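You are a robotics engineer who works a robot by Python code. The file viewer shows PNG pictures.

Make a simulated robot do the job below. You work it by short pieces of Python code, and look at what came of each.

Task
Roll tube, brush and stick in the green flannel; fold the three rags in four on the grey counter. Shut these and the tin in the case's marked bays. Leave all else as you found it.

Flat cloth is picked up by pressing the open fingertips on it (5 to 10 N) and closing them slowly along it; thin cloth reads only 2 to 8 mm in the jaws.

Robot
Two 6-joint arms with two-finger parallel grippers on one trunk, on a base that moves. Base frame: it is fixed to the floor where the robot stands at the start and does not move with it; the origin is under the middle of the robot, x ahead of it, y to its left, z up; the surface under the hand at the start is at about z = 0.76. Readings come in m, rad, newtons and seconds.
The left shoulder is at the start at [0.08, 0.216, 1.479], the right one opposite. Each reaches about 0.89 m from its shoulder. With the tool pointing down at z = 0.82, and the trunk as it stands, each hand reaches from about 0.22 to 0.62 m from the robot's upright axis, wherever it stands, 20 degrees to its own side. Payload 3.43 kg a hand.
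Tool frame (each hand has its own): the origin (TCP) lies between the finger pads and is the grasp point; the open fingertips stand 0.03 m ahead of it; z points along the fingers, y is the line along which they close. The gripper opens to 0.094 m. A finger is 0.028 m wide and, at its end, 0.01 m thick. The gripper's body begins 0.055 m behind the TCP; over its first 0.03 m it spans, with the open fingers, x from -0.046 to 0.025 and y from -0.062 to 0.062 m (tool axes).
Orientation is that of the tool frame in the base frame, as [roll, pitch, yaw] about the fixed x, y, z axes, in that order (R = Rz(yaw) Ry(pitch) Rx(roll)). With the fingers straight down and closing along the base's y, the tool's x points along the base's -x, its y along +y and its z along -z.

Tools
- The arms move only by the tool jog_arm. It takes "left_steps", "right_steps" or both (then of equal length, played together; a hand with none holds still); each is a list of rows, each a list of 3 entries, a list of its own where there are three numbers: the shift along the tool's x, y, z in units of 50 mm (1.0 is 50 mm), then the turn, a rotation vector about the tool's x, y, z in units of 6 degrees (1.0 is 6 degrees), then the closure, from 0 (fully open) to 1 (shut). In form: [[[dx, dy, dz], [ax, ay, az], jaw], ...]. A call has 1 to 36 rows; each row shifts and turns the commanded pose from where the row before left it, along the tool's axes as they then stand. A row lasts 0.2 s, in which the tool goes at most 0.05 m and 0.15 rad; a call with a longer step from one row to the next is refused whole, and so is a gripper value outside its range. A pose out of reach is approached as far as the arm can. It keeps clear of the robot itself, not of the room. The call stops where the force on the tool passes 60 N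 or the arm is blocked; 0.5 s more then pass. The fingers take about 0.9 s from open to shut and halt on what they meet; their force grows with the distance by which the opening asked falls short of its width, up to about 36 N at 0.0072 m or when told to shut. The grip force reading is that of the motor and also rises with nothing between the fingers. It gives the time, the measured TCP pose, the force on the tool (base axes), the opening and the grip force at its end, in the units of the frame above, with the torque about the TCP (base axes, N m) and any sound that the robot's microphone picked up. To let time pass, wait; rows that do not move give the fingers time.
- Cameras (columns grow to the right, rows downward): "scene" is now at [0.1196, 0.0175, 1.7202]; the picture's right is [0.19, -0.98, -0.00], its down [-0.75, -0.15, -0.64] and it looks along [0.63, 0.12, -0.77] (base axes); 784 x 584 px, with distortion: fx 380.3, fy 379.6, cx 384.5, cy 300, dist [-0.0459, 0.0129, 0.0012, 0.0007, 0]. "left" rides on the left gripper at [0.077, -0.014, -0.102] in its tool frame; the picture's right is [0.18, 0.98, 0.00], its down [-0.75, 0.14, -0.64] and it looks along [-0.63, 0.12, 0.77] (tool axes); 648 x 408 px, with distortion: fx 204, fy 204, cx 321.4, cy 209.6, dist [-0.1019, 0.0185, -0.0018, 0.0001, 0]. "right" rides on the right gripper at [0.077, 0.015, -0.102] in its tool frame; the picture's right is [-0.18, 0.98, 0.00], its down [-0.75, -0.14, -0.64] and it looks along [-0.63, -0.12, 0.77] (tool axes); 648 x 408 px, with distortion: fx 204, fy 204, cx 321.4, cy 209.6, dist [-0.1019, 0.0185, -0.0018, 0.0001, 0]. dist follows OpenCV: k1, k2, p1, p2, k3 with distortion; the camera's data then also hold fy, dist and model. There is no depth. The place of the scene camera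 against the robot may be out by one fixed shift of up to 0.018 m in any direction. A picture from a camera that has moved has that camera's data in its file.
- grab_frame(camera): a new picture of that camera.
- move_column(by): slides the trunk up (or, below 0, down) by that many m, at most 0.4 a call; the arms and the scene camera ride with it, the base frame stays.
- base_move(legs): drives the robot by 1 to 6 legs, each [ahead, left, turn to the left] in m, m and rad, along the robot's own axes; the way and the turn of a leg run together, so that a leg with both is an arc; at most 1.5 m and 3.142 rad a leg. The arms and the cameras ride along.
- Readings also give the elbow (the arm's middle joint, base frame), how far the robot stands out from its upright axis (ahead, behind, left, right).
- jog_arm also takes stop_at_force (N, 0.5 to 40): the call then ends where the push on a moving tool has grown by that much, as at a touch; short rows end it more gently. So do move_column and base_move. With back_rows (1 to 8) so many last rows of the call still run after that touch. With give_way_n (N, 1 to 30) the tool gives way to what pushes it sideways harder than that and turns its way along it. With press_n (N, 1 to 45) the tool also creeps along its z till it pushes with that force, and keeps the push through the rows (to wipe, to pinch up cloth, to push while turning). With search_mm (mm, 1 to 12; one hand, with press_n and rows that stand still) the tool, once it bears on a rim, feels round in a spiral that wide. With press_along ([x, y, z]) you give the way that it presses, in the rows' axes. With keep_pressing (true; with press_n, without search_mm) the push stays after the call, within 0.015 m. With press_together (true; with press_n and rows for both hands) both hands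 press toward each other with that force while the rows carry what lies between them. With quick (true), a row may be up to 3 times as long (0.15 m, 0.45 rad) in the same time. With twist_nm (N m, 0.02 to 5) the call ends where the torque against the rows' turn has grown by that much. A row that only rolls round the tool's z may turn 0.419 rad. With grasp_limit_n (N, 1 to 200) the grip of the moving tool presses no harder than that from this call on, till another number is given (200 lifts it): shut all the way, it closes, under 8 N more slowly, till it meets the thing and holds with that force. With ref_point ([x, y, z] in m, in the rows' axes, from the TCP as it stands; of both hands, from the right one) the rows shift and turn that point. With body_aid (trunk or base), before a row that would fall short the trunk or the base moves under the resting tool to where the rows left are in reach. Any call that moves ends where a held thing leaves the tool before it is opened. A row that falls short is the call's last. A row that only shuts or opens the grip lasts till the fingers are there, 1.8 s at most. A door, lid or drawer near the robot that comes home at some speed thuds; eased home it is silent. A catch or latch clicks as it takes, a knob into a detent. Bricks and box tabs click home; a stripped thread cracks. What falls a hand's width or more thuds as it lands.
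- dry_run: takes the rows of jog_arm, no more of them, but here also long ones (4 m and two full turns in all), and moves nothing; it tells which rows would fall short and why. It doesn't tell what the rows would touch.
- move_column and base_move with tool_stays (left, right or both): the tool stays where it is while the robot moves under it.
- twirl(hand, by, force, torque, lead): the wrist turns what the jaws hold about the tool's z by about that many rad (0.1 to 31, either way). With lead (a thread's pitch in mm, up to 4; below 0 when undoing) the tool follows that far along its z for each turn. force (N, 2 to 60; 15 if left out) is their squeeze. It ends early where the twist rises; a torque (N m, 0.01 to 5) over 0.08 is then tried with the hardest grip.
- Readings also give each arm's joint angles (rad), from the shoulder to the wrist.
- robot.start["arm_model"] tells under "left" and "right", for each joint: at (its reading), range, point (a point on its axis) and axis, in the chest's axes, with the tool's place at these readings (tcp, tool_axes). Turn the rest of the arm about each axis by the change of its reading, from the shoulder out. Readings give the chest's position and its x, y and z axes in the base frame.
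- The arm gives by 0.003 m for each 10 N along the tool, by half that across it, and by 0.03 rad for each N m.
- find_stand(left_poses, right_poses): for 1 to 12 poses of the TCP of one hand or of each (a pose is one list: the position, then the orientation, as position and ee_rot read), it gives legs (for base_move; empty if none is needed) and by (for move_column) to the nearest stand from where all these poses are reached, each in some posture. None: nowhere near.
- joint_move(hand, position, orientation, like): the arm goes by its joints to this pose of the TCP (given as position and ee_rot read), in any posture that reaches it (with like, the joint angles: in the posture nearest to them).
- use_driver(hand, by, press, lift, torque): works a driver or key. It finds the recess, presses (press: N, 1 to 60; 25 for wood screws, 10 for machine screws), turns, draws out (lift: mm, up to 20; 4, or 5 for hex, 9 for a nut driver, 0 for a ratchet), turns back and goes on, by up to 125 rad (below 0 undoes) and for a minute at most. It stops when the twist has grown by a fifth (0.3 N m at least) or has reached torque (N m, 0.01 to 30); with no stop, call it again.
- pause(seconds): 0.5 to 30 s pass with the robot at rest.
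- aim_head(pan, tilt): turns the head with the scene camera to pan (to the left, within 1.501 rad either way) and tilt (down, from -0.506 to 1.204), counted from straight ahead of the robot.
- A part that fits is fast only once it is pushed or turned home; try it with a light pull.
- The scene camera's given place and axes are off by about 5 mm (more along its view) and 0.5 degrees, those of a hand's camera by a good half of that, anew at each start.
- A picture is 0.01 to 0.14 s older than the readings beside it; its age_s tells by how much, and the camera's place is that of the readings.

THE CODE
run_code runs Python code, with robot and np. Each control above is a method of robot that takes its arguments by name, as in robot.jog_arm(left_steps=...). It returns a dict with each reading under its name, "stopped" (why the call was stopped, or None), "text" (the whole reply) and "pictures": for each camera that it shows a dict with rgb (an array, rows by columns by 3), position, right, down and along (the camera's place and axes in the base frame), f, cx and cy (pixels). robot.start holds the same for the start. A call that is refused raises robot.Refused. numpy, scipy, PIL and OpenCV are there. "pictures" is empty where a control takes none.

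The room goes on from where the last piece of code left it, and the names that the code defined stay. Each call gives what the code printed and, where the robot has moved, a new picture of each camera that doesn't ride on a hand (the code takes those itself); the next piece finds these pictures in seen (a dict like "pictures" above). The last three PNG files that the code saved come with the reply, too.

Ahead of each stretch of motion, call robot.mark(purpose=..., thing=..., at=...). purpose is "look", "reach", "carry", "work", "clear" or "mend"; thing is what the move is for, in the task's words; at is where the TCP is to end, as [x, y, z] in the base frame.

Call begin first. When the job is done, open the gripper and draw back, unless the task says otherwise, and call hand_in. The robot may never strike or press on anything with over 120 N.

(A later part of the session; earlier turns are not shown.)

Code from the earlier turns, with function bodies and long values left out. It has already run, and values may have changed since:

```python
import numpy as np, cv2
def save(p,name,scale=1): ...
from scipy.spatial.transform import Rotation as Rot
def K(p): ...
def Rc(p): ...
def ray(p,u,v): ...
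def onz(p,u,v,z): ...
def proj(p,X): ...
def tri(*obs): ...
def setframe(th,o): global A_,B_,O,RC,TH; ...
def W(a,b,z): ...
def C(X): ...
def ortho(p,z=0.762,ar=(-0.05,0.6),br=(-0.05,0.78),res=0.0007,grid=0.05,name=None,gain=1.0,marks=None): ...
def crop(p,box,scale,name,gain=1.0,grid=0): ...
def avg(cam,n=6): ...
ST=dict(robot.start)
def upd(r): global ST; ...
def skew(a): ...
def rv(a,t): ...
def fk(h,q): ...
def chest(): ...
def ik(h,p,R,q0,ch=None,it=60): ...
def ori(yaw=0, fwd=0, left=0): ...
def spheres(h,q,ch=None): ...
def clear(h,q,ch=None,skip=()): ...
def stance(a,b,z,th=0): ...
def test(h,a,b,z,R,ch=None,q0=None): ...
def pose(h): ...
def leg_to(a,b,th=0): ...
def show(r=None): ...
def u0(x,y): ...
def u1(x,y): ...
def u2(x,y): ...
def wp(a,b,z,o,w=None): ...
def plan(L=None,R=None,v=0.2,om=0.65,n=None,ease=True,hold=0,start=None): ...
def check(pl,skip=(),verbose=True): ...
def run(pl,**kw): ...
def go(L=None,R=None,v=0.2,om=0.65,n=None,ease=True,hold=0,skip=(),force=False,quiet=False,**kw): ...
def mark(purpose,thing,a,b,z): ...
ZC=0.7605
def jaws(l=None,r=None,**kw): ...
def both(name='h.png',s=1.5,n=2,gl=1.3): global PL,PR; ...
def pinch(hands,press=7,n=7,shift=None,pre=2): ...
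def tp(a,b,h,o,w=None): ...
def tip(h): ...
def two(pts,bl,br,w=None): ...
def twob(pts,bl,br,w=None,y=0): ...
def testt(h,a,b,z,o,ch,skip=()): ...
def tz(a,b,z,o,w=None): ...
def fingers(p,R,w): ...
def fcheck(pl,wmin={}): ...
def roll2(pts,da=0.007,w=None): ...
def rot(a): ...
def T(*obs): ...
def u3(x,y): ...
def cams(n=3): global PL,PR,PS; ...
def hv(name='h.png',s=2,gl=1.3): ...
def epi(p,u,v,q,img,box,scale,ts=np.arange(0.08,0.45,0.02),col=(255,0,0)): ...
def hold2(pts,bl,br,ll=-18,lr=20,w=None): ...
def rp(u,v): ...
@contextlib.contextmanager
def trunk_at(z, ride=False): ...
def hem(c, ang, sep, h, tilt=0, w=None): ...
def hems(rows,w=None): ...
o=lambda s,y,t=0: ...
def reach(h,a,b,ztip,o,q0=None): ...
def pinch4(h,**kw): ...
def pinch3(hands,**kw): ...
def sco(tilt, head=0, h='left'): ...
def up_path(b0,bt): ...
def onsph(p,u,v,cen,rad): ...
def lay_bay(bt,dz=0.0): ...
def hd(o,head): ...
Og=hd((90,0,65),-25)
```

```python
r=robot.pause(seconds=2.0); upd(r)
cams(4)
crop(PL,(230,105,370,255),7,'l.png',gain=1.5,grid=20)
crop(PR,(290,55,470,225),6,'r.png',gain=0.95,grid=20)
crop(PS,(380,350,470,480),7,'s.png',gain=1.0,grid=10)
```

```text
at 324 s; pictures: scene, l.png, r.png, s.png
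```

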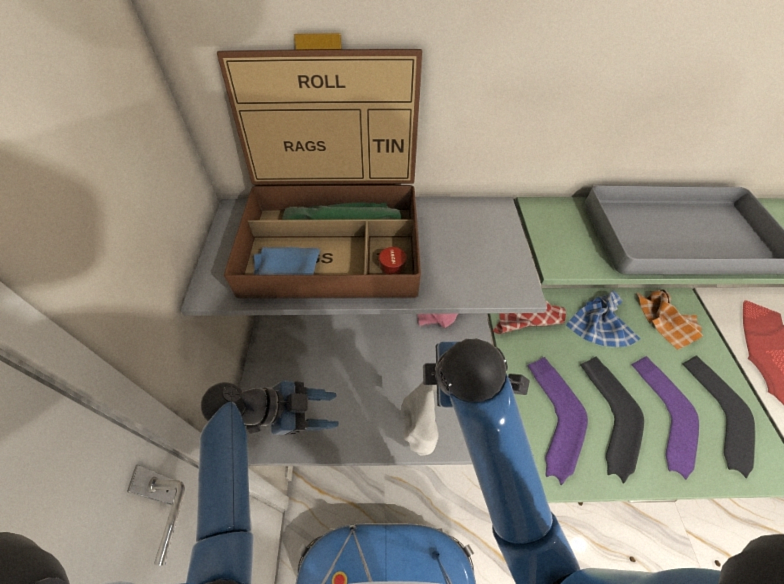

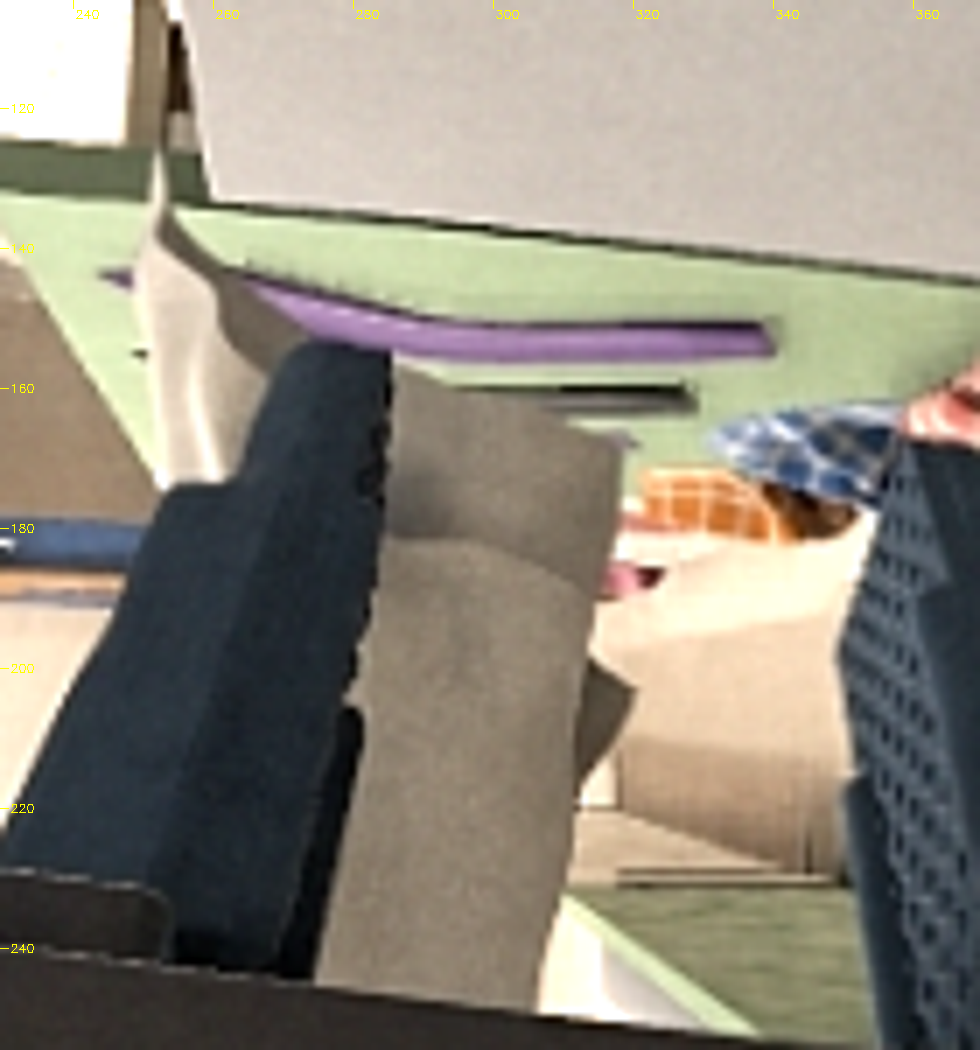

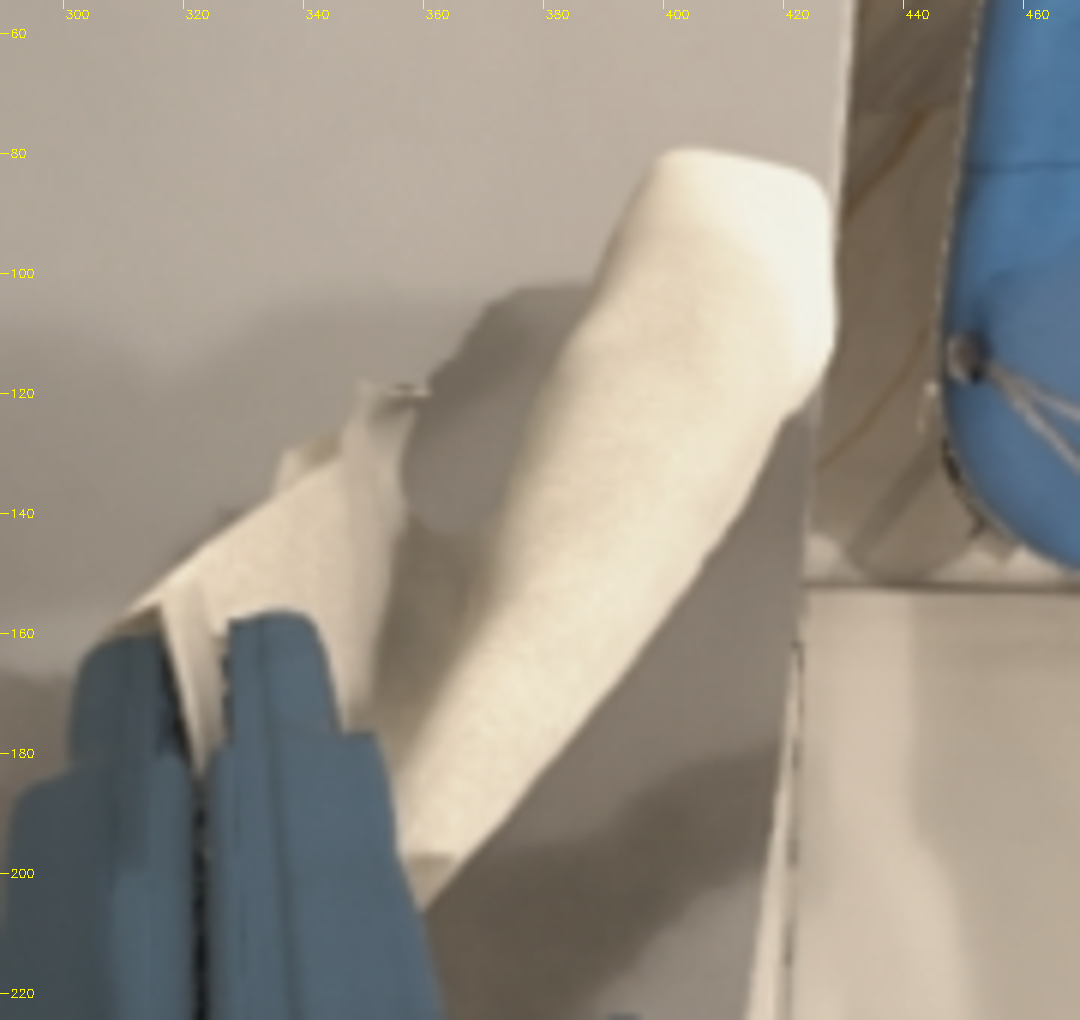

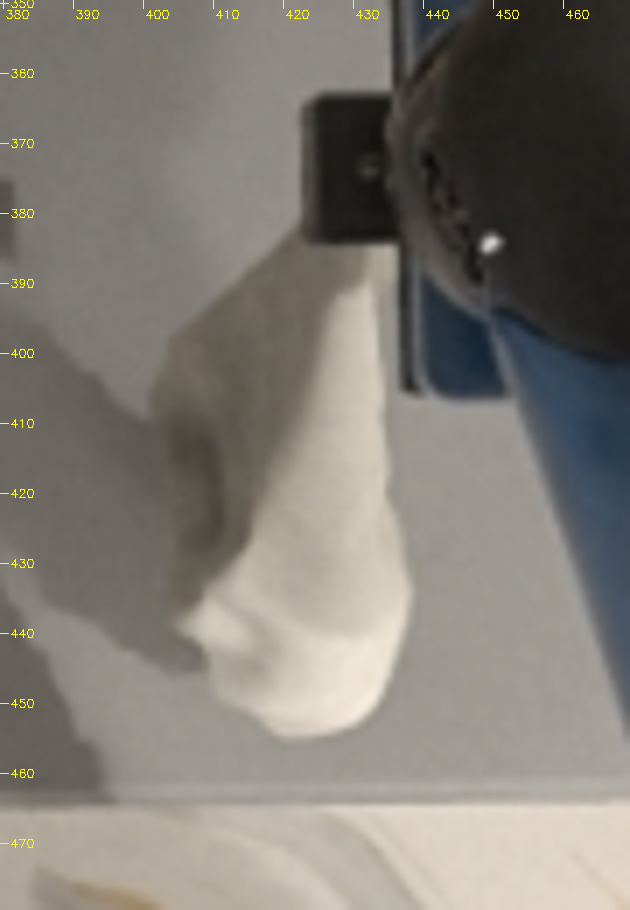

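```python
def along_b(p,uv,bs):
    o_=C(p['position']); X1=C(onz(p,uv[0],uv[1],ZC-5 if ray_dir(p,uv)[2]<0 else ZC+5)); d=X1-o_
    for b in bs:
        X=o_+d*(b-o_[1])/d[1]; Xw=W(*X)
        print('   ',(X-[0,0,ZC]).round(3),'S',proj(PS,Xw)[0].round(0),'R',proj(PR,Xw)[0].round(0),'L',proj(PL,Xw)[0].round(0),'d',round(np.linalg.norm(X-[0,0,ZC]-tip(HOLD)),3))
def ray_dir(p,uv):
    d=ray(p,*uv); d=d[1] if isinstance(d,tuple) else d
    return np.array(d)
HOLD='right'
for uv in [(252,126),(318,167),(320.5,203),(315,188),(285,181)]:
    print(uv); along_b(PL,uv,(0.30,0.27,0.24,0.21,0.18))
```

```text
(252, 126)
    [0.011 0.3   0.09 ] S [392. 448.] R [419. 145.] L [252. 126.] d 0.268
    [0.008 0.27  0.079] S [405. 451.] R [422. 125.] L [252. 126.] d 0.272
    [0.006 0.24  0.067] S [418. 453.] R [426. 104.] L [252. 126.] d 0.279
    [0.003 0.21  0.056] S [431. 456.] R [430.  83.] L [252. 126.] d 0.289
    [-0.     0.18   0.045] S [443. 458.] R [434.  60.] L [252. 126.] d 0.303
(318, 167)
    [0.102 0.3   0.138] S [392. 402.] R [361. 156.] L [318. 167.] d 0.216
    [0.109 0.27  0.132] S [405. 400.] R [357. 138.] L [318. 167.] d 0.212
    [0.116 0.24  0.126] S [418. 398.] R [352. 119.] L [318. 167.] d 0.214
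    [0.123 0.21  0.12 ] S [430. 396.] R [347.  98.] L [318. 167.] d 0.22
    [0.13  0.18  0.114] S [442. 394.] R [341.  77.] L [318. 167.] d 0.23
(320.5, 203)
    [0.107 0.3   0.188] S [392. 391.] R [350. 171.] L [320. 203.] d 0.172
    [0.115 0.27  0.187] S [406. 388.] R [344. 153.] L [320. 203.] d 0.161
    [0.122 0.24  0.186] S [419. 385.] R [336. 133.] L [320. 203.] d 0.156
    [0.13  0.21  0.186] S [433. 382.] R [328. 112.] L [320. 203.] d 0.157
    [0.137 0.18  0.185] S [446. 379.] R [319.  88.] L [320. 203.] d 0.164
(315, 188)
    [0.099 0.3   0.167] S [392. 398.] R [359. 165.] L [315. 188.] d 0.189
    [0.105 0.27  0.164] S [406. 396.] R [354. 146.] L [315. 188.] d 0.181
    [0.112 0.24  0.161] S [419. 394.] R [348. 127.] L [315. 188.] d 0.178
    [0.118 0.21  0.159] S [432. 391.] R [342. 105.] L [315. 188.] d 0.181
    [0.125 0.18  0.156] S [445. 389.] R [335.  82.] L [315. 188.] d 0.188
(285, 181)
    [0.057 0.3   0.16 ] S [392. 418.] R [386. 163.] L [285. 181.] d 0.196
    [0.059 0.27  0.156] S [406. 418.] R [385. 144.] L [285. 181.] d 0.188
    [0.061 0.24  0.153] S [420. 417.] R [384. 123.] L [285. 181.] d 0.185
    [0.063 0.21  0.149] S [433. 417.] R [383. 100.] L [285. 181.] d 0.187
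    [0.065 0.18  0.145] S [446. 416.] R [381.  75.] L [285. 181.] d 0.193
at 324 s; pictures: none, as the robot has not moved
```

```python
mark('work','white rag',0.095,0.215,ZC+0.365)
go(R=[tp(0.105,0.215,0.338,(168,23,0))],L=[tp(0.078,0.40,0.155,(-90,6,-60),0.045)],v=0.1,om=0.5,hold=6)
cams(3)
crop(PL,(230,105,400,255),6,'l.png',gain=1.5,grid=20)
crop(PR,(220,55,440,255),5,'r.png',gain=0.95,grid=20)
crop(PS,(380,350,490,480),7,'s.png',gain=1.0,grid=10)
```

```text
left rows 21 ikerr 0.0001@13 clear (0.04, 'fore-handle', 9) dq 0.02 qend [ 0.23 -0.08  1.42  1.04 -1.55 -1.88]
right rows 21 ikerr 0.0001@13 clear (0.107, 'cam-cfront', 15) dq 0.10 qend [-0.41 -0.06  2.32 -0.17 -1.89 -2.6 ]
arm-arm (0.248, 'body', 'body', 15)
t=328.2 stopped=None
 left C=[0.0753 0.4264 0.9304] w=0.0466 gf=0.0 F=[0.7 3.5 3.7]
 right C=[0.0938 0.2145 1.1266] w=0.0059 gf=36.1 F=[-1.6  1.6 -2.6]
 chest [-0.327  0.316  1.503]
 left joints allow a turn about the tool's z of: [1.047, -4.887]
 right joints allow a turn about the tool's z of: [5.585, -0.349]
at 329 s; pictures: scene, l.png, r.png, s.png
```

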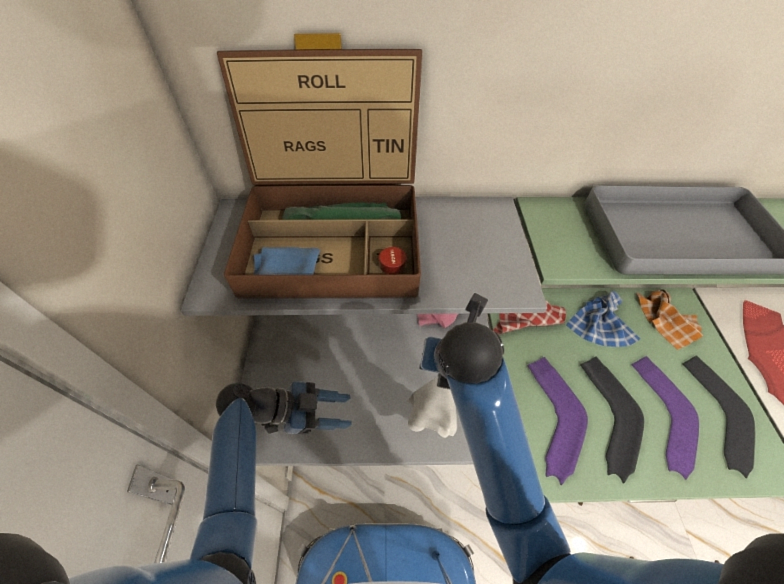

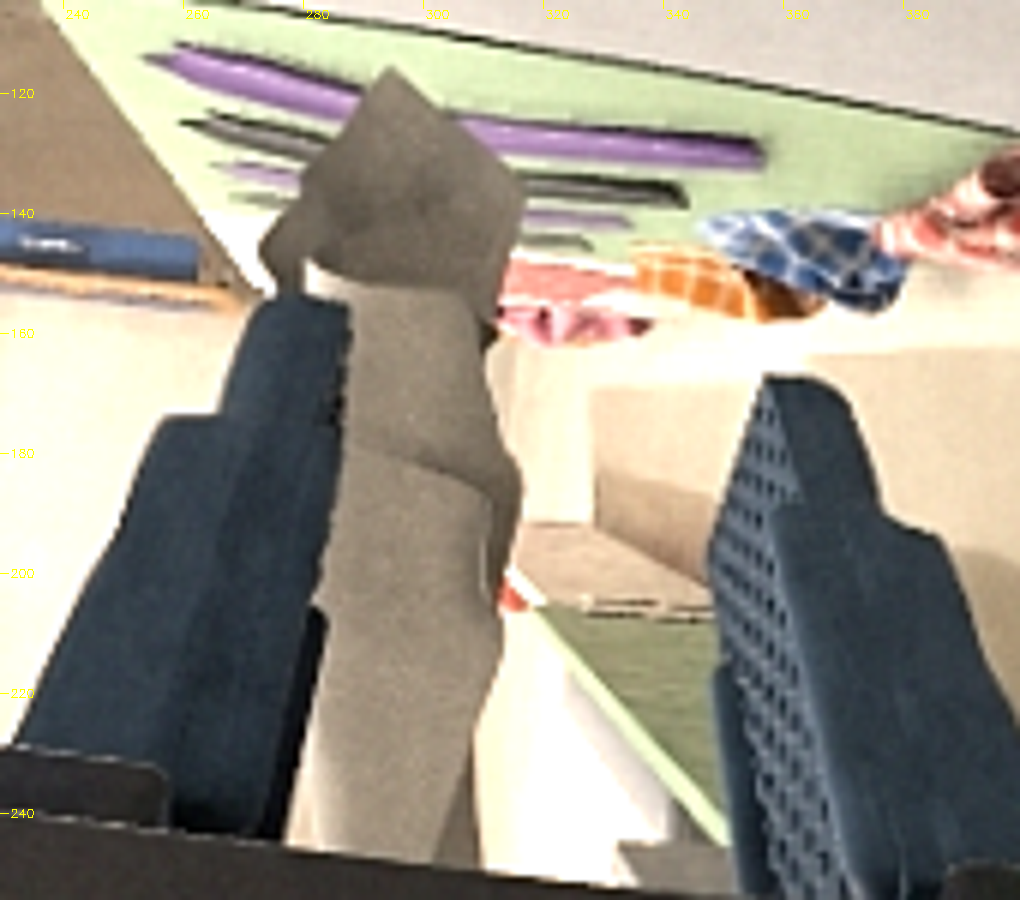

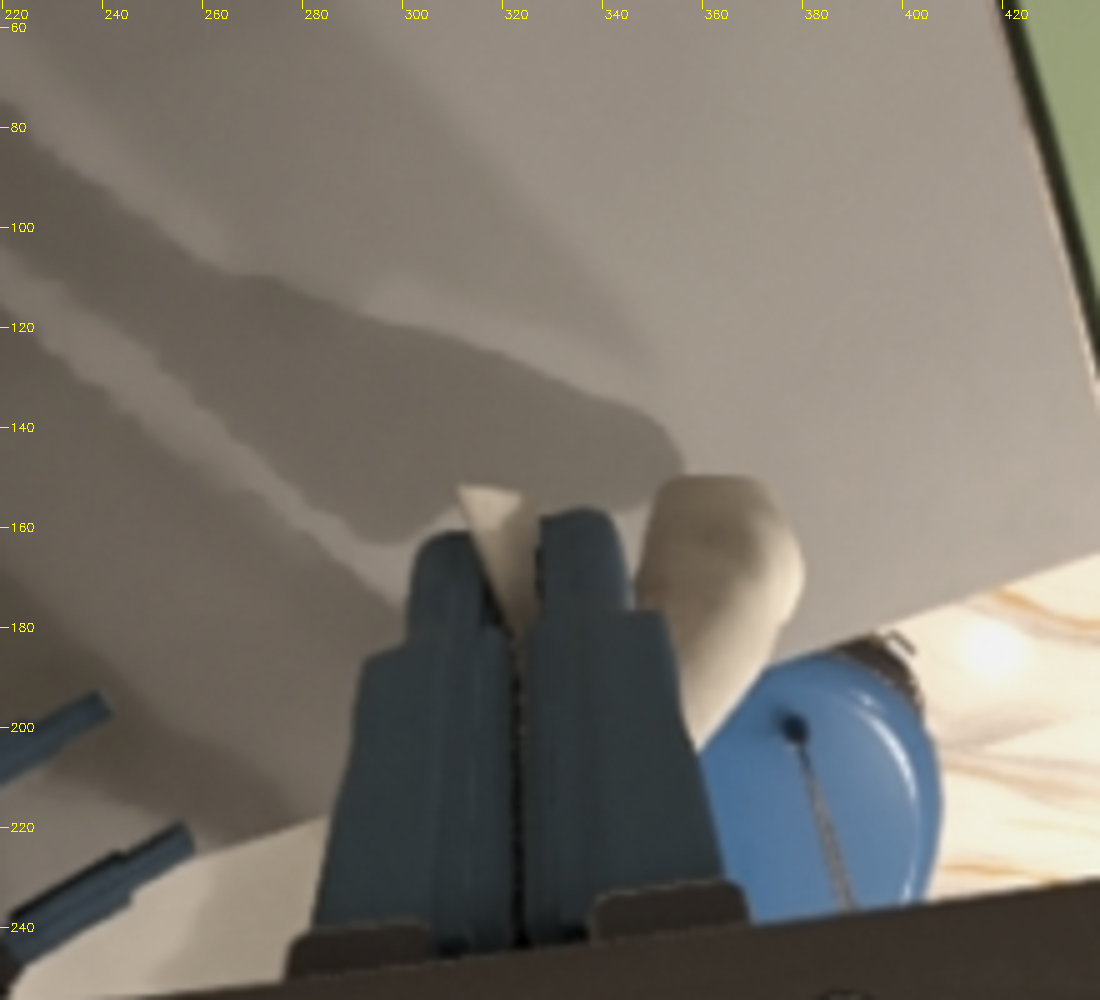

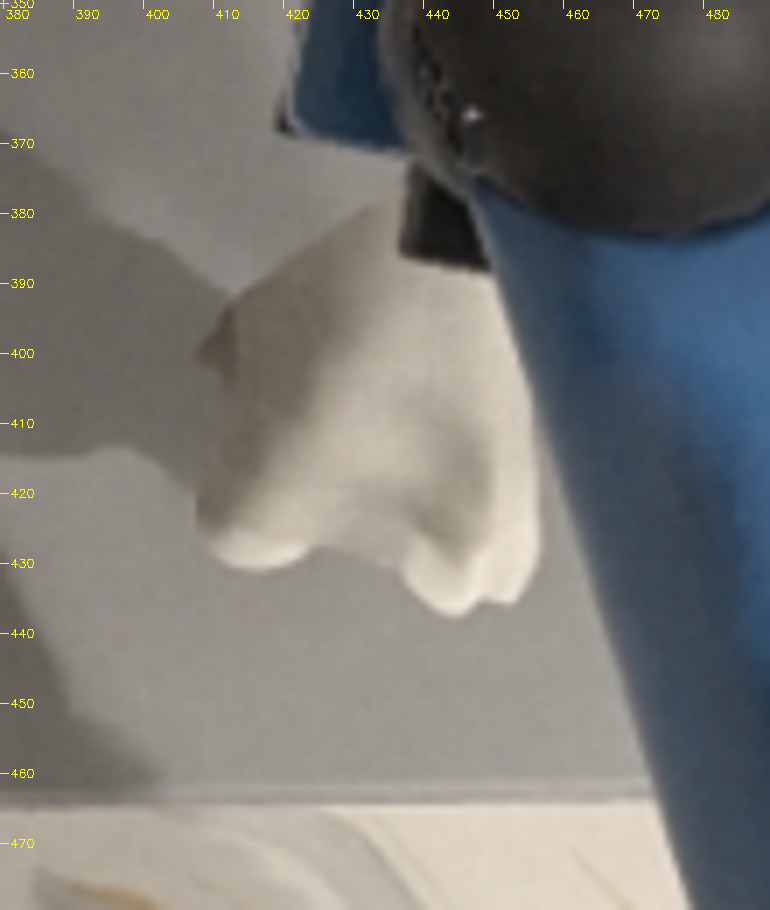

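```python
cams(6)
for uv in [(281,148),(295,152),(307,155),(316,185),(311,190),(311,212),(294.5,116),(273,146)]:
    print(uv); along_b(PL,uv,(0.28,0.26,0.24,0.21,0.18))
crop(PL,(265,105,335,255),8,'l.png',gain=1.7,grid=10)
crop(PS,(395,370,465,445),13,'s.png',gain=1.2,grid=10)
```

```text
(281, 148)
    [0.045 0.28  0.126] S [401. 428.] R [316. 201.] L [281. 148.] d 0.23
    [0.045 0.26  0.124] S [410. 428.] R [327. 197.] L [281. 148.] d 0.227
    [0.045 0.24  0.122] S [419. 429.] R [337. 194.] L [281. 148.] d 0.226
    [0.044 0.21  0.12 ] S [432. 429.] R [353. 189.] L [281. 148.] d 0.227
    [0.044 0.18  0.117] S [446. 430.] R [368. 183.] L [281. 148.] d 0.233
(295, 152)
    [0.064 0.28  0.129] S [401. 419.] R [313. 192.] L [295. 152.] d 0.223
    [0.065 0.26  0.128] S [410. 419.] R [323. 188.] L [295. 152.] d 0.22
    [0.066 0.24  0.126] S [419. 419.] R [333. 184.] L [295. 152.] d 0.218
    [0.067 0.21  0.123] S [432. 419.] R [348. 177.] L [295. 152.] d 0.219
    [0.069 0.18  0.12 ] S [445. 418.] R [364. 171.] L [295. 152.] d 0.224
(307, 155)
    [0.079 0.28  0.131] S [401. 412.] R [309. 184.] L [307. 155.] d 0.219
    [0.082 0.26  0.13 ] S [410. 412.] R [319. 179.] L [307. 155.] d 0.215
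    [0.084 0.24  0.128] S [418. 411.] R [329. 174.] L [307. 155.] d 0.213
    [0.087 0.21  0.125] S [431. 410.] R [345. 167.] L [307. 155.] d 0.214
    [0.09  0.18  0.123] S [444. 409.] R [361. 159.] L [307. 155.] d 0.219
(316, 185)
    [0.095 0.28  0.169] S [401. 399.] R [301. 180.] L [316. 185.] d 0.182
    [0.099 0.26  0.17 ] S [410. 398.] R [311. 174.] L [316. 185.] d 0.175
    [0.102 0.24  0.171] S [419. 396.] R [322. 167.] L [316. 185.] d 0.169
    [0.107 0.21  0.173] S [433. 394.] R [339. 158.] L [316. 185.] d 0.166
    [0.112 0.18  0.174] S [446. 391.] R [357. 147.] L [316. 185.] d 0.168
(311, 190)
    [0.089 0.28  0.176] S [401. 401.] R [301. 184.] L [311. 190.] d 0.176
    [0.092 0.26  0.178] S [411. 399.] R [312. 178.] L [311. 190.] d 0.168
    [0.095 0.24  0.179] S [420. 398.] R [323. 172.] L [311. 190.] d 0.161
    [0.099 0.21  0.182] S [433. 395.] R [341. 163.] L [311. 190.] d 0.157
    [0.104 0.18  0.184] S [447. 393.] R [359. 153.] L [311. 190.] d 0.158
(311, 212)
    [0.092 0.28  0.206] S [402. 394.] R [296. 186.] L [311. 212.] d 0.148
    [0.096 0.26  0.21 ] S [411. 392.] R [307. 180.] L [311. 212.] d 0.137
    [0.099 0.24  0.214] S [421. 390.] R [319. 173.] L [311. 212.] d 0.128
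    [0.103 0.21  0.22 ] S [435. 387.] R [338. 163.] L [311. 212.] d 0.119
    [0.108 0.18  0.225] S [450. 384.] R [359. 151.] L [311. 212.] d 0.118
(294.5, 116)
    [0.059 0.28  0.085] S [400. 428.] R [317. 189.] L [294. 116.] d 0.266
    [0.059 0.26  0.08 ] S [409. 428.] R [327. 185.] L [294. 116.] d 0.267
    [0.06  0.24  0.075] S [417. 428.] R [336. 181.] L [294. 116.] d 0.269
    [0.061 0.21  0.067] S [430. 429.] R [350. 176.] L [294. 116.] d 0.275
    [0.062 0.18  0.06 ] S [442. 429.] R [364. 170.] L [294. 116.] d 0.284
(273, 146)
    [0.035 0.28  0.125] S [401. 433.] R [318. 205.] L [273. 146.] d 0.234
    [0.034 0.26  0.123] S [410. 433.] R [329. 202.] L [273. 146.] d 0.231
    [0.033 0.24  0.121] S [419. 434.] R [339. 199.] L [273. 146.] d 0.231
    [0.032 0.21  0.118] S [433. 435.] R [355. 195.] L [273. 146.] d 0.233
    [0.03  0.18  0.115] S [446. 436.] R [371. 190.] L [273. 146.] d 0.239
at 332 s; pictures: l.png, s.png
```

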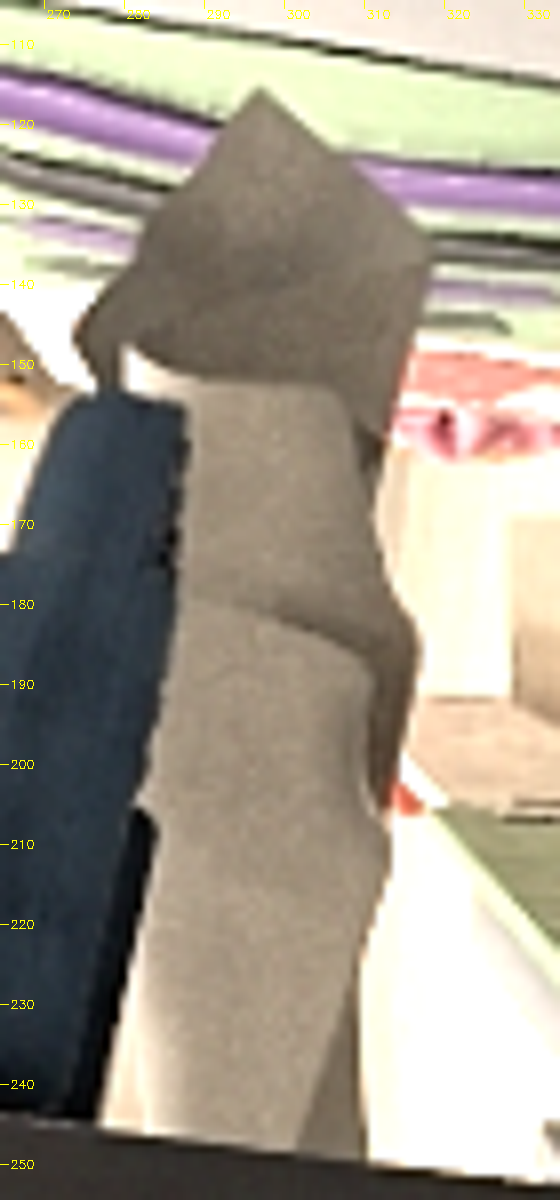

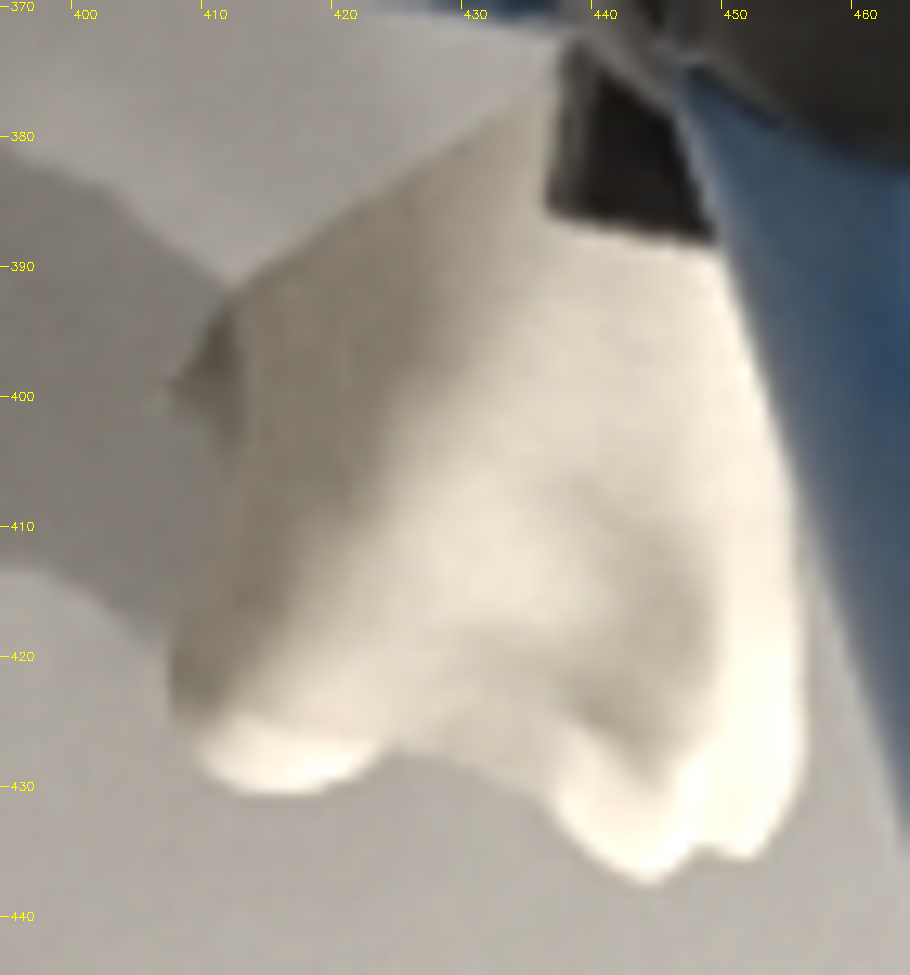

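```python
mark('reach','white rag',0.066,0.265,ZC+0.146)
go(L=[tp(0.069,0.32,0.152,(-90,2,-68),0.06),tp(0.066,0.275,0.146,(-90,0,-70),0.06),tp(0.066,0.237,0.136,(-90,0,-70),0.06)],v=0.1,hold=1)
cams(3)
crop(PL,(240,70,410,255),5.5,'l.png',gain=1.5,grid=20)
crop(PS,(370,370,465,450),10,'s.png',gain=1.1,grid=10)
```

```text
left rows 11 ikerr 0.0001@10 clear (0.039, 'fore-handle', 0) dq 0.06 qend [-0.24  0.03  1.11  1.33 -1.22 -1.92]
arm-arm (0.197, 'body', 'body', 10)
t=334.5 stopped=None
 left C=[0.0656 0.2648 0.9068] w=0.0607 gf=0.1 F=[2.2 1.1 1.2]
 right C=[0.0938 0.2145 1.1266] w=0.0058 gf=36.1 F=[-1.5  1.6 -2.6]
 chest [-0.327  0.316  1.503]
 left joints allow a turn about the tool's z of: [1.047, -4.887]
at 335 s; pictures: scene, l.png, s.png
```

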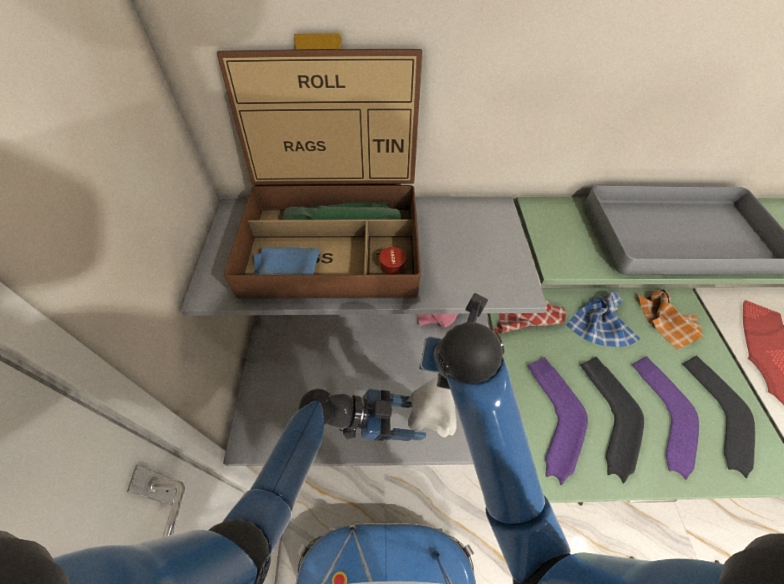

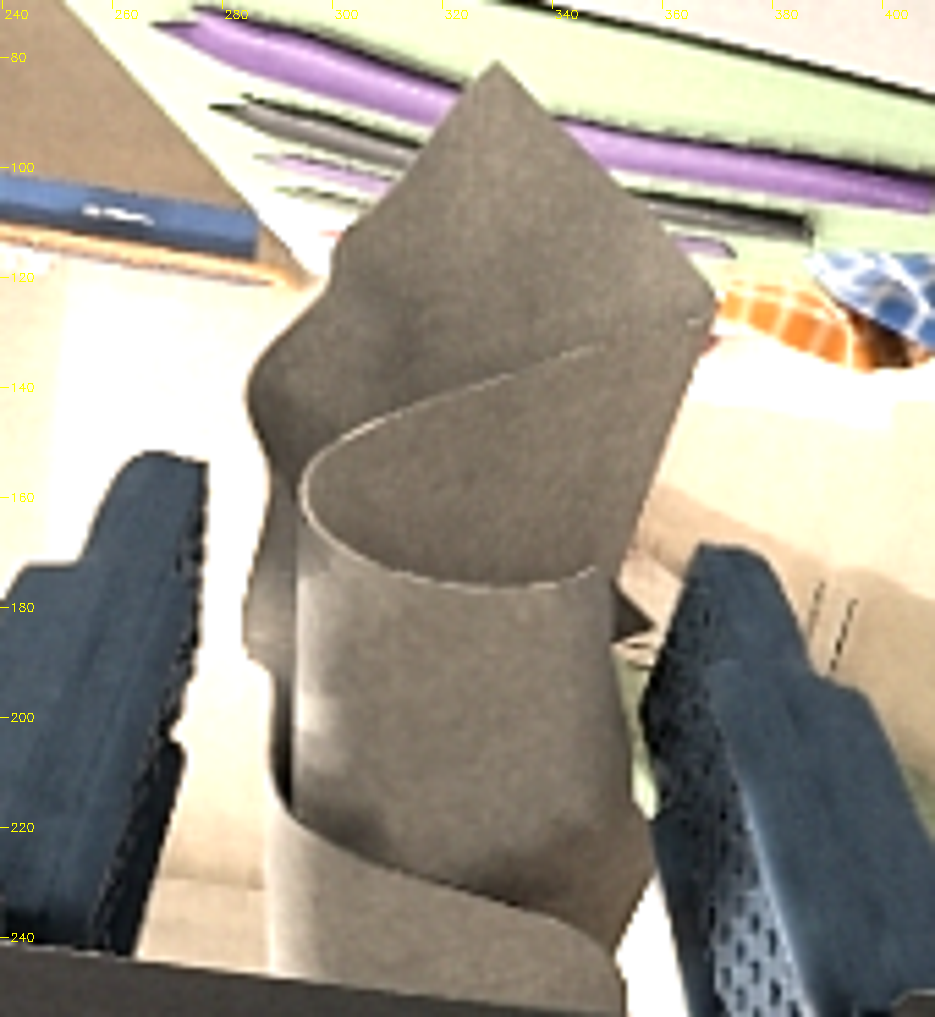

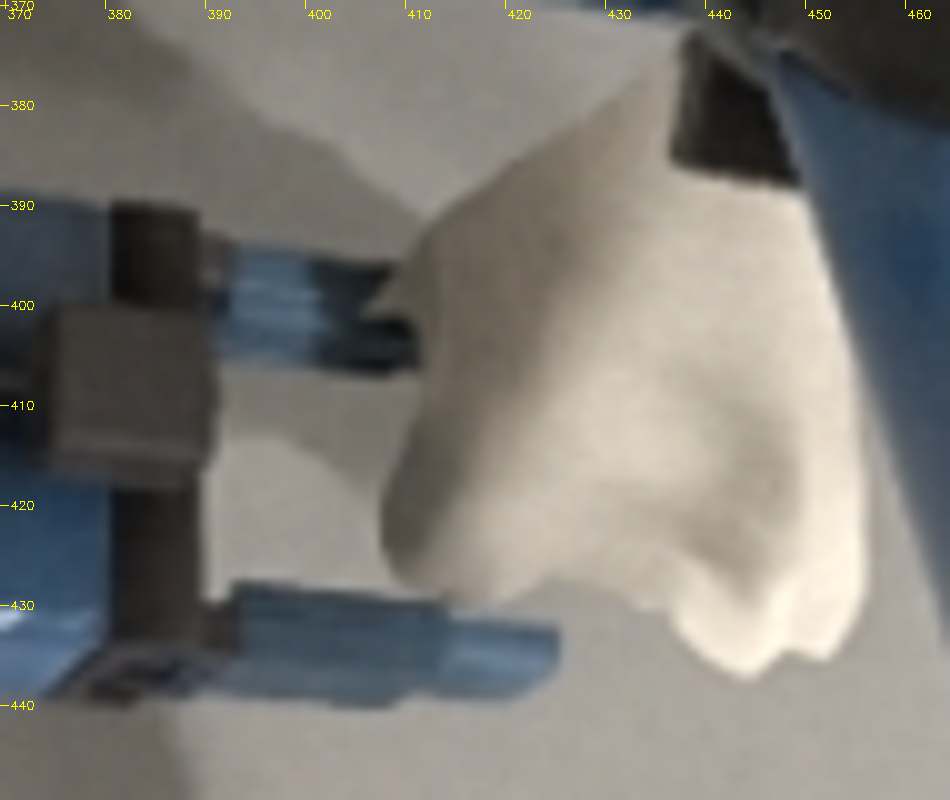

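```python
for uv in [(349,173),(322,176),(295,160),(312,144),(347,132),(368,126),(330,81),(358,183)]:
    print(uv); along_b(PL,uv,(0.265,0.245,0.225,0.205,0.185))
```

```text
(349, 173)
    [0.079 0.265 0.126] S [407. 413.] R [317. 181.] L [349. 173.] d 0.22
    [0.084 0.245 0.129] S [416. 411.] R [326. 175.] L [349. 173.] d 0.213
    [0.088 0.225 0.132] S [425. 408.] R [336. 169.] L [349. 173.] d 0.207
    [0.093 0.205 0.135] S [434. 406.] R [346. 163.] L [349. 173.] d 0.204
    [0.098 0.185 0.138] S [442. 403.] R [357. 156.] L [349. 173.] d 0.203
(322, 176)
    [0.063 0.265 0.131] S [408. 419.] R [320. 190.] L [322. 176.] d 0.218
    [0.065 0.245 0.134] S [417. 418.] R [330. 186.] L [322. 176.] d 0.21
    [0.067 0.225 0.138] S [426. 416.] R [340. 181.] L [322. 176.] d 0.204
    [0.069 0.205 0.142] S [435. 415.] R [351. 177.] L [322. 176.] d 0.2
    [0.071 0.185 0.145] S [444. 414.] R [362. 172.] L [322. 176.] d 0.198
(295, 160)
    [0.046 0.265 0.124] S [408. 428.] R [324. 198.] L [295. 160.] d 0.228
    [0.045 0.245 0.126] S [417. 428.] R [334. 195.] L [295. 160.] d 0.223
    [0.045 0.225 0.129] S [426. 428.] R [344. 192.] L [295. 160.] d 0.219
    [0.044 0.205 0.131] S [435. 428.] R [355. 189.] L [295. 160.] d 0.216
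    [0.043 0.185 0.134] S [444. 428.] R [366. 186.] L [295. 160.] d 0.216
(312, 144)
    [0.055 0.265 0.113] S [407. 426.] R [323. 192.] L [312. 144.] d 0.236
    [0.055 0.245 0.114] S [416. 425.] R [333. 189.] L [312. 144.] d 0.232
    [0.056 0.225 0.115] S [425. 425.] R [343. 185.] L [312. 144.] d 0.229
    [0.056 0.205 0.116] S [434. 425.] R [353. 181.] L [312. 144.] d 0.228
    [0.057 0.185 0.117] S [443. 424.] R [364. 177.] L [312. 144.] d 0.229
(347, 132)
    [0.073 0.265 0.103] S [407. 419.] R [320. 182.] L [347. 132.] d 0.243
    [0.077 0.245 0.103] S [415. 418.] R [329. 177.] L [347. 132.] d 0.24
    [0.08  0.225 0.102] S [424. 416.] R [339. 171.] L [347. 132.] d 0.238
    [0.084 0.205 0.101] S [432. 415.] R [348. 166.] L [347. 132.] d 0.239
    [0.088 0.185 0.1  ] S [441. 413.] R [358. 160.] L [347. 132.] d 0.241
(368, 126)
    [0.084 0.265 0.098] S [407. 415.] R [319. 176.] L [368. 126.] d 0.247
    [0.09  0.245 0.096] S [415. 413.] R [327. 170.] L [368. 126.] d 0.245
    [0.095 0.225 0.094] S [423. 411.] R [336. 163.] L [368. 126.] d 0.245
    [0.101 0.205 0.093] S [432. 409.] R [345. 157.] L [368. 126.] d 0.246
    [0.106 0.185 0.091] S [440. 407.] R [355. 150.] L [368. 126.] d 0.249
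(330, 81)
    [0.059 0.265 0.079] S [407. 428.] R [325. 186.] L [330.  81.] d 0.268
    [0.06  0.245 0.074] S [415. 428.] R [334. 182.] L [330.  81.] d 0.27
    [0.061 0.225 0.07 ] S [423. 429.] R [343. 178.] L [330.  81.] d 0.273
    [0.062 0.205 0.065] S [431. 429.] R [352. 174.] L [330.  81.] d 0.277
    [0.064 0.185 0.06 ] S [440. 429.] R [361. 170.] L [330.  81.] d 0.283
(358, 183)
    [0.086 0.265 0.131] S [407. 409.] R [315. 178.] L [358. 183.] d 0.214
    [0.092 0.245 0.135] S [416. 406.] R [324. 171.] L [358. 183.] d 0.206
    [0.098 0.225 0.139] S [425. 403.] R [334. 165.] L [358. 183.] d 0.2
    [0.103 0.205 0.143] S [434. 400.] R [344. 157.] L [358. 183.] d 0.196
    [0.109 0.185 0.146] S [442. 397.] R [354. 150.] L [358. 183.] d 0.194
at 335 s; pictures: none, as the robot has not moved
```

```python
go(L=[tp(0.066,0.239,0.137,(-90,0,-70),0.016)],n=5,ease=False,quiet=True)
jaws(l=0.0); show()
cams(2); crop(PL,(240,70,410,255),5,'l.png',gain=1.5,grid=20)
if ST['left_gripper_width']>0.0005:
    mark('work','white rag',0.07,0.40,ZC+0.28)
    go(L=[tp(0.072,0.31,0.17,(-90,6,-52)),tp(0.08,0.375,0.225,(-90,14,-25)),tp(0.085,0.40,0.255,(-90,17,-8))],
       R=[tp(0.098,0.22,0.315,(140,21,0)),tp(0.09,0.225,0.278,(108,18,4)),tp(0.085,0.228,0.255,(90,17,8))],v=0.12,om=0.55,hold=3)
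    print(tip('left'),tip('right'))
    cams(3); hv()
    crop(PS,(300,340,460,470),7,'s.png',gain=1.1,grid=10)
```

```text
t=344.5 stopped=None
 left C=[0.0657 0.267  0.9075] w=0.0067 gf=11.4 F=[0.4 0.1 1.4]
 right C=[0.0938 0.2145 1.1265] w=0.0058 gf=36.1 F=[-1.5  1.6 -2.6]
 chest [-0.327  0.316  1.503]
 left joints allow a turn about the tool's z of: [1.047, -4.887]
left rows 17 ikerr 0.0000@2 clear (0.079, 'body-shelf', 10) dq 0.13 qend [-0.37 -0.16  2.16  0.02 -1.67 -1.18]
right rows 17 ikerr 0.0000@1 clear (0.078, 'body-shelf', 11) dq 0.12 qend [-0.35 -0.17  2.17  0.03 -1.67 -1.19]
arm-arm (0.101, 'body', 'body', 14)
t=348.4 stopped=None
 left C=[0.0777 0.4041 1.0447] w=0.0067 gf=12.1 F=[1.2 0.3 0.1]
 right C=[0.0761 0.2238 1.0434] w=0.0058 gf=36.1 F=[-0.7 -0.1 -1.5]
 chest [-0.327  0.316  1.503]
 left joints allow a turn about the tool's z of: [1.745, -4.189]
 right joints allow a turn about the tool's z of: [4.189, -1.745]
[0.0864 0.4    0.2558] [0.0849 0.228  0.2545]
at 349 s; pictures: scene, l.png, h.png, s.png
```

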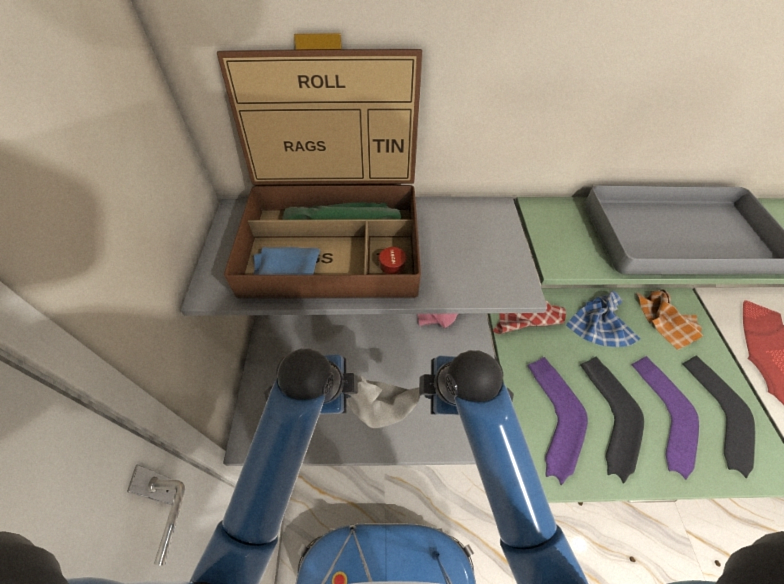

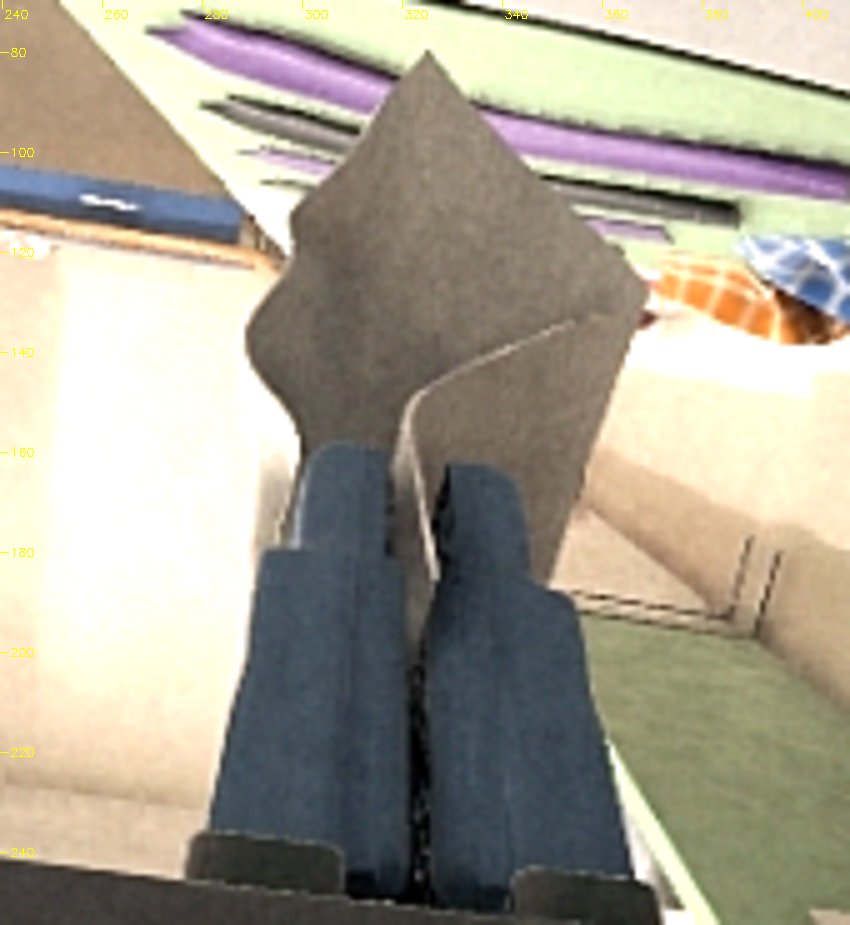

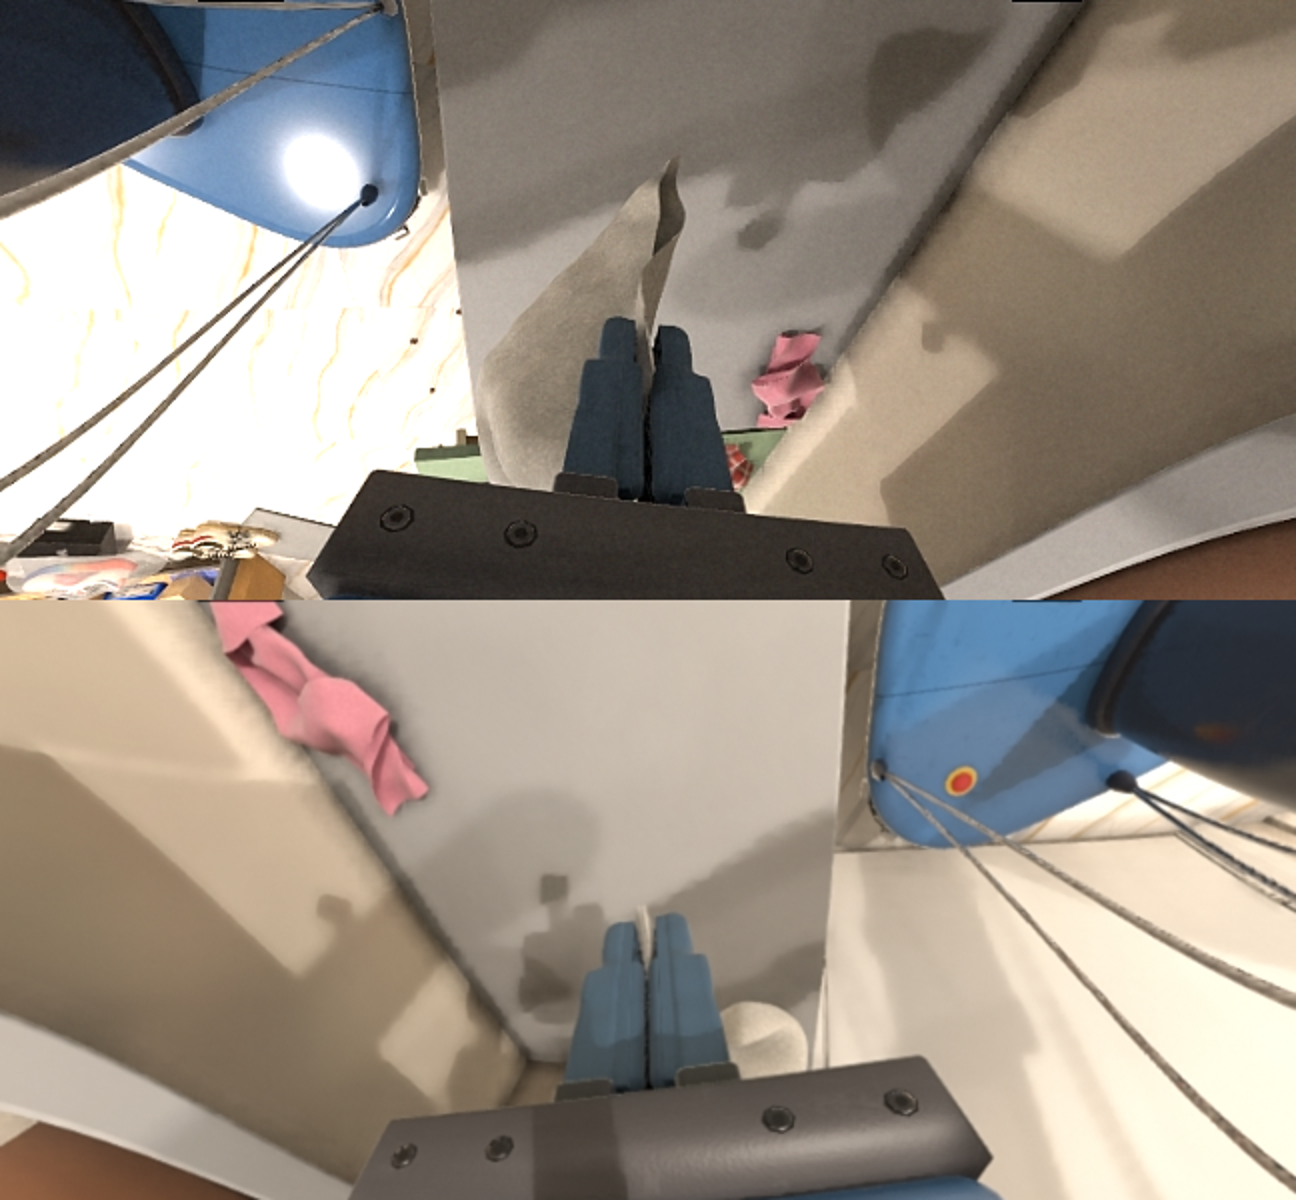

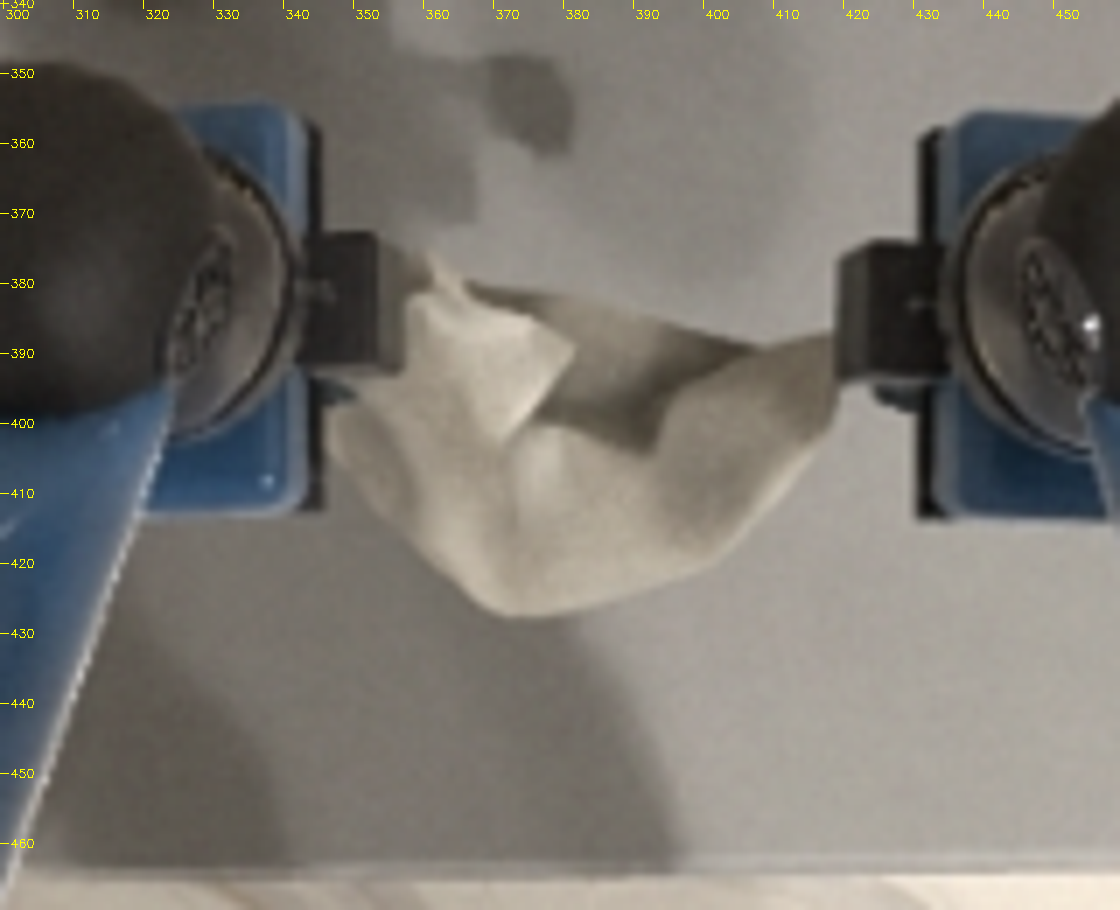

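```python
go(L=[tp(0.085,0.415,0.255,(-90,17,0))],R=[tp(0.085,0.215,0.255,(90,17,0))],v=0.06,hold=3,quiet=True); show()
cams(4); hv()
crop(PS,(300,340,460,470),7,'s.png',gain=1.1,grid=10)
```

```text
t=352.7 stopped=None
 left C=[0.0754 0.4149 1.0438] w=0.0067 gf=11.7 F=[-0.9 -0.5  1.4]
 right C=[0.0762 0.2153 1.0443] w=0.0058 gf=36.6 F=[-0.8  1.8 -0.6]
 chest [-0.328  0.316  1.503]
 left joints allow a turn about the tool's z of: [1.745, -4.189]
 right joints allow a turn about the tool's z of: [4.189, -1.745]
at 353 s; pictures: scene, h.png, s.png
```

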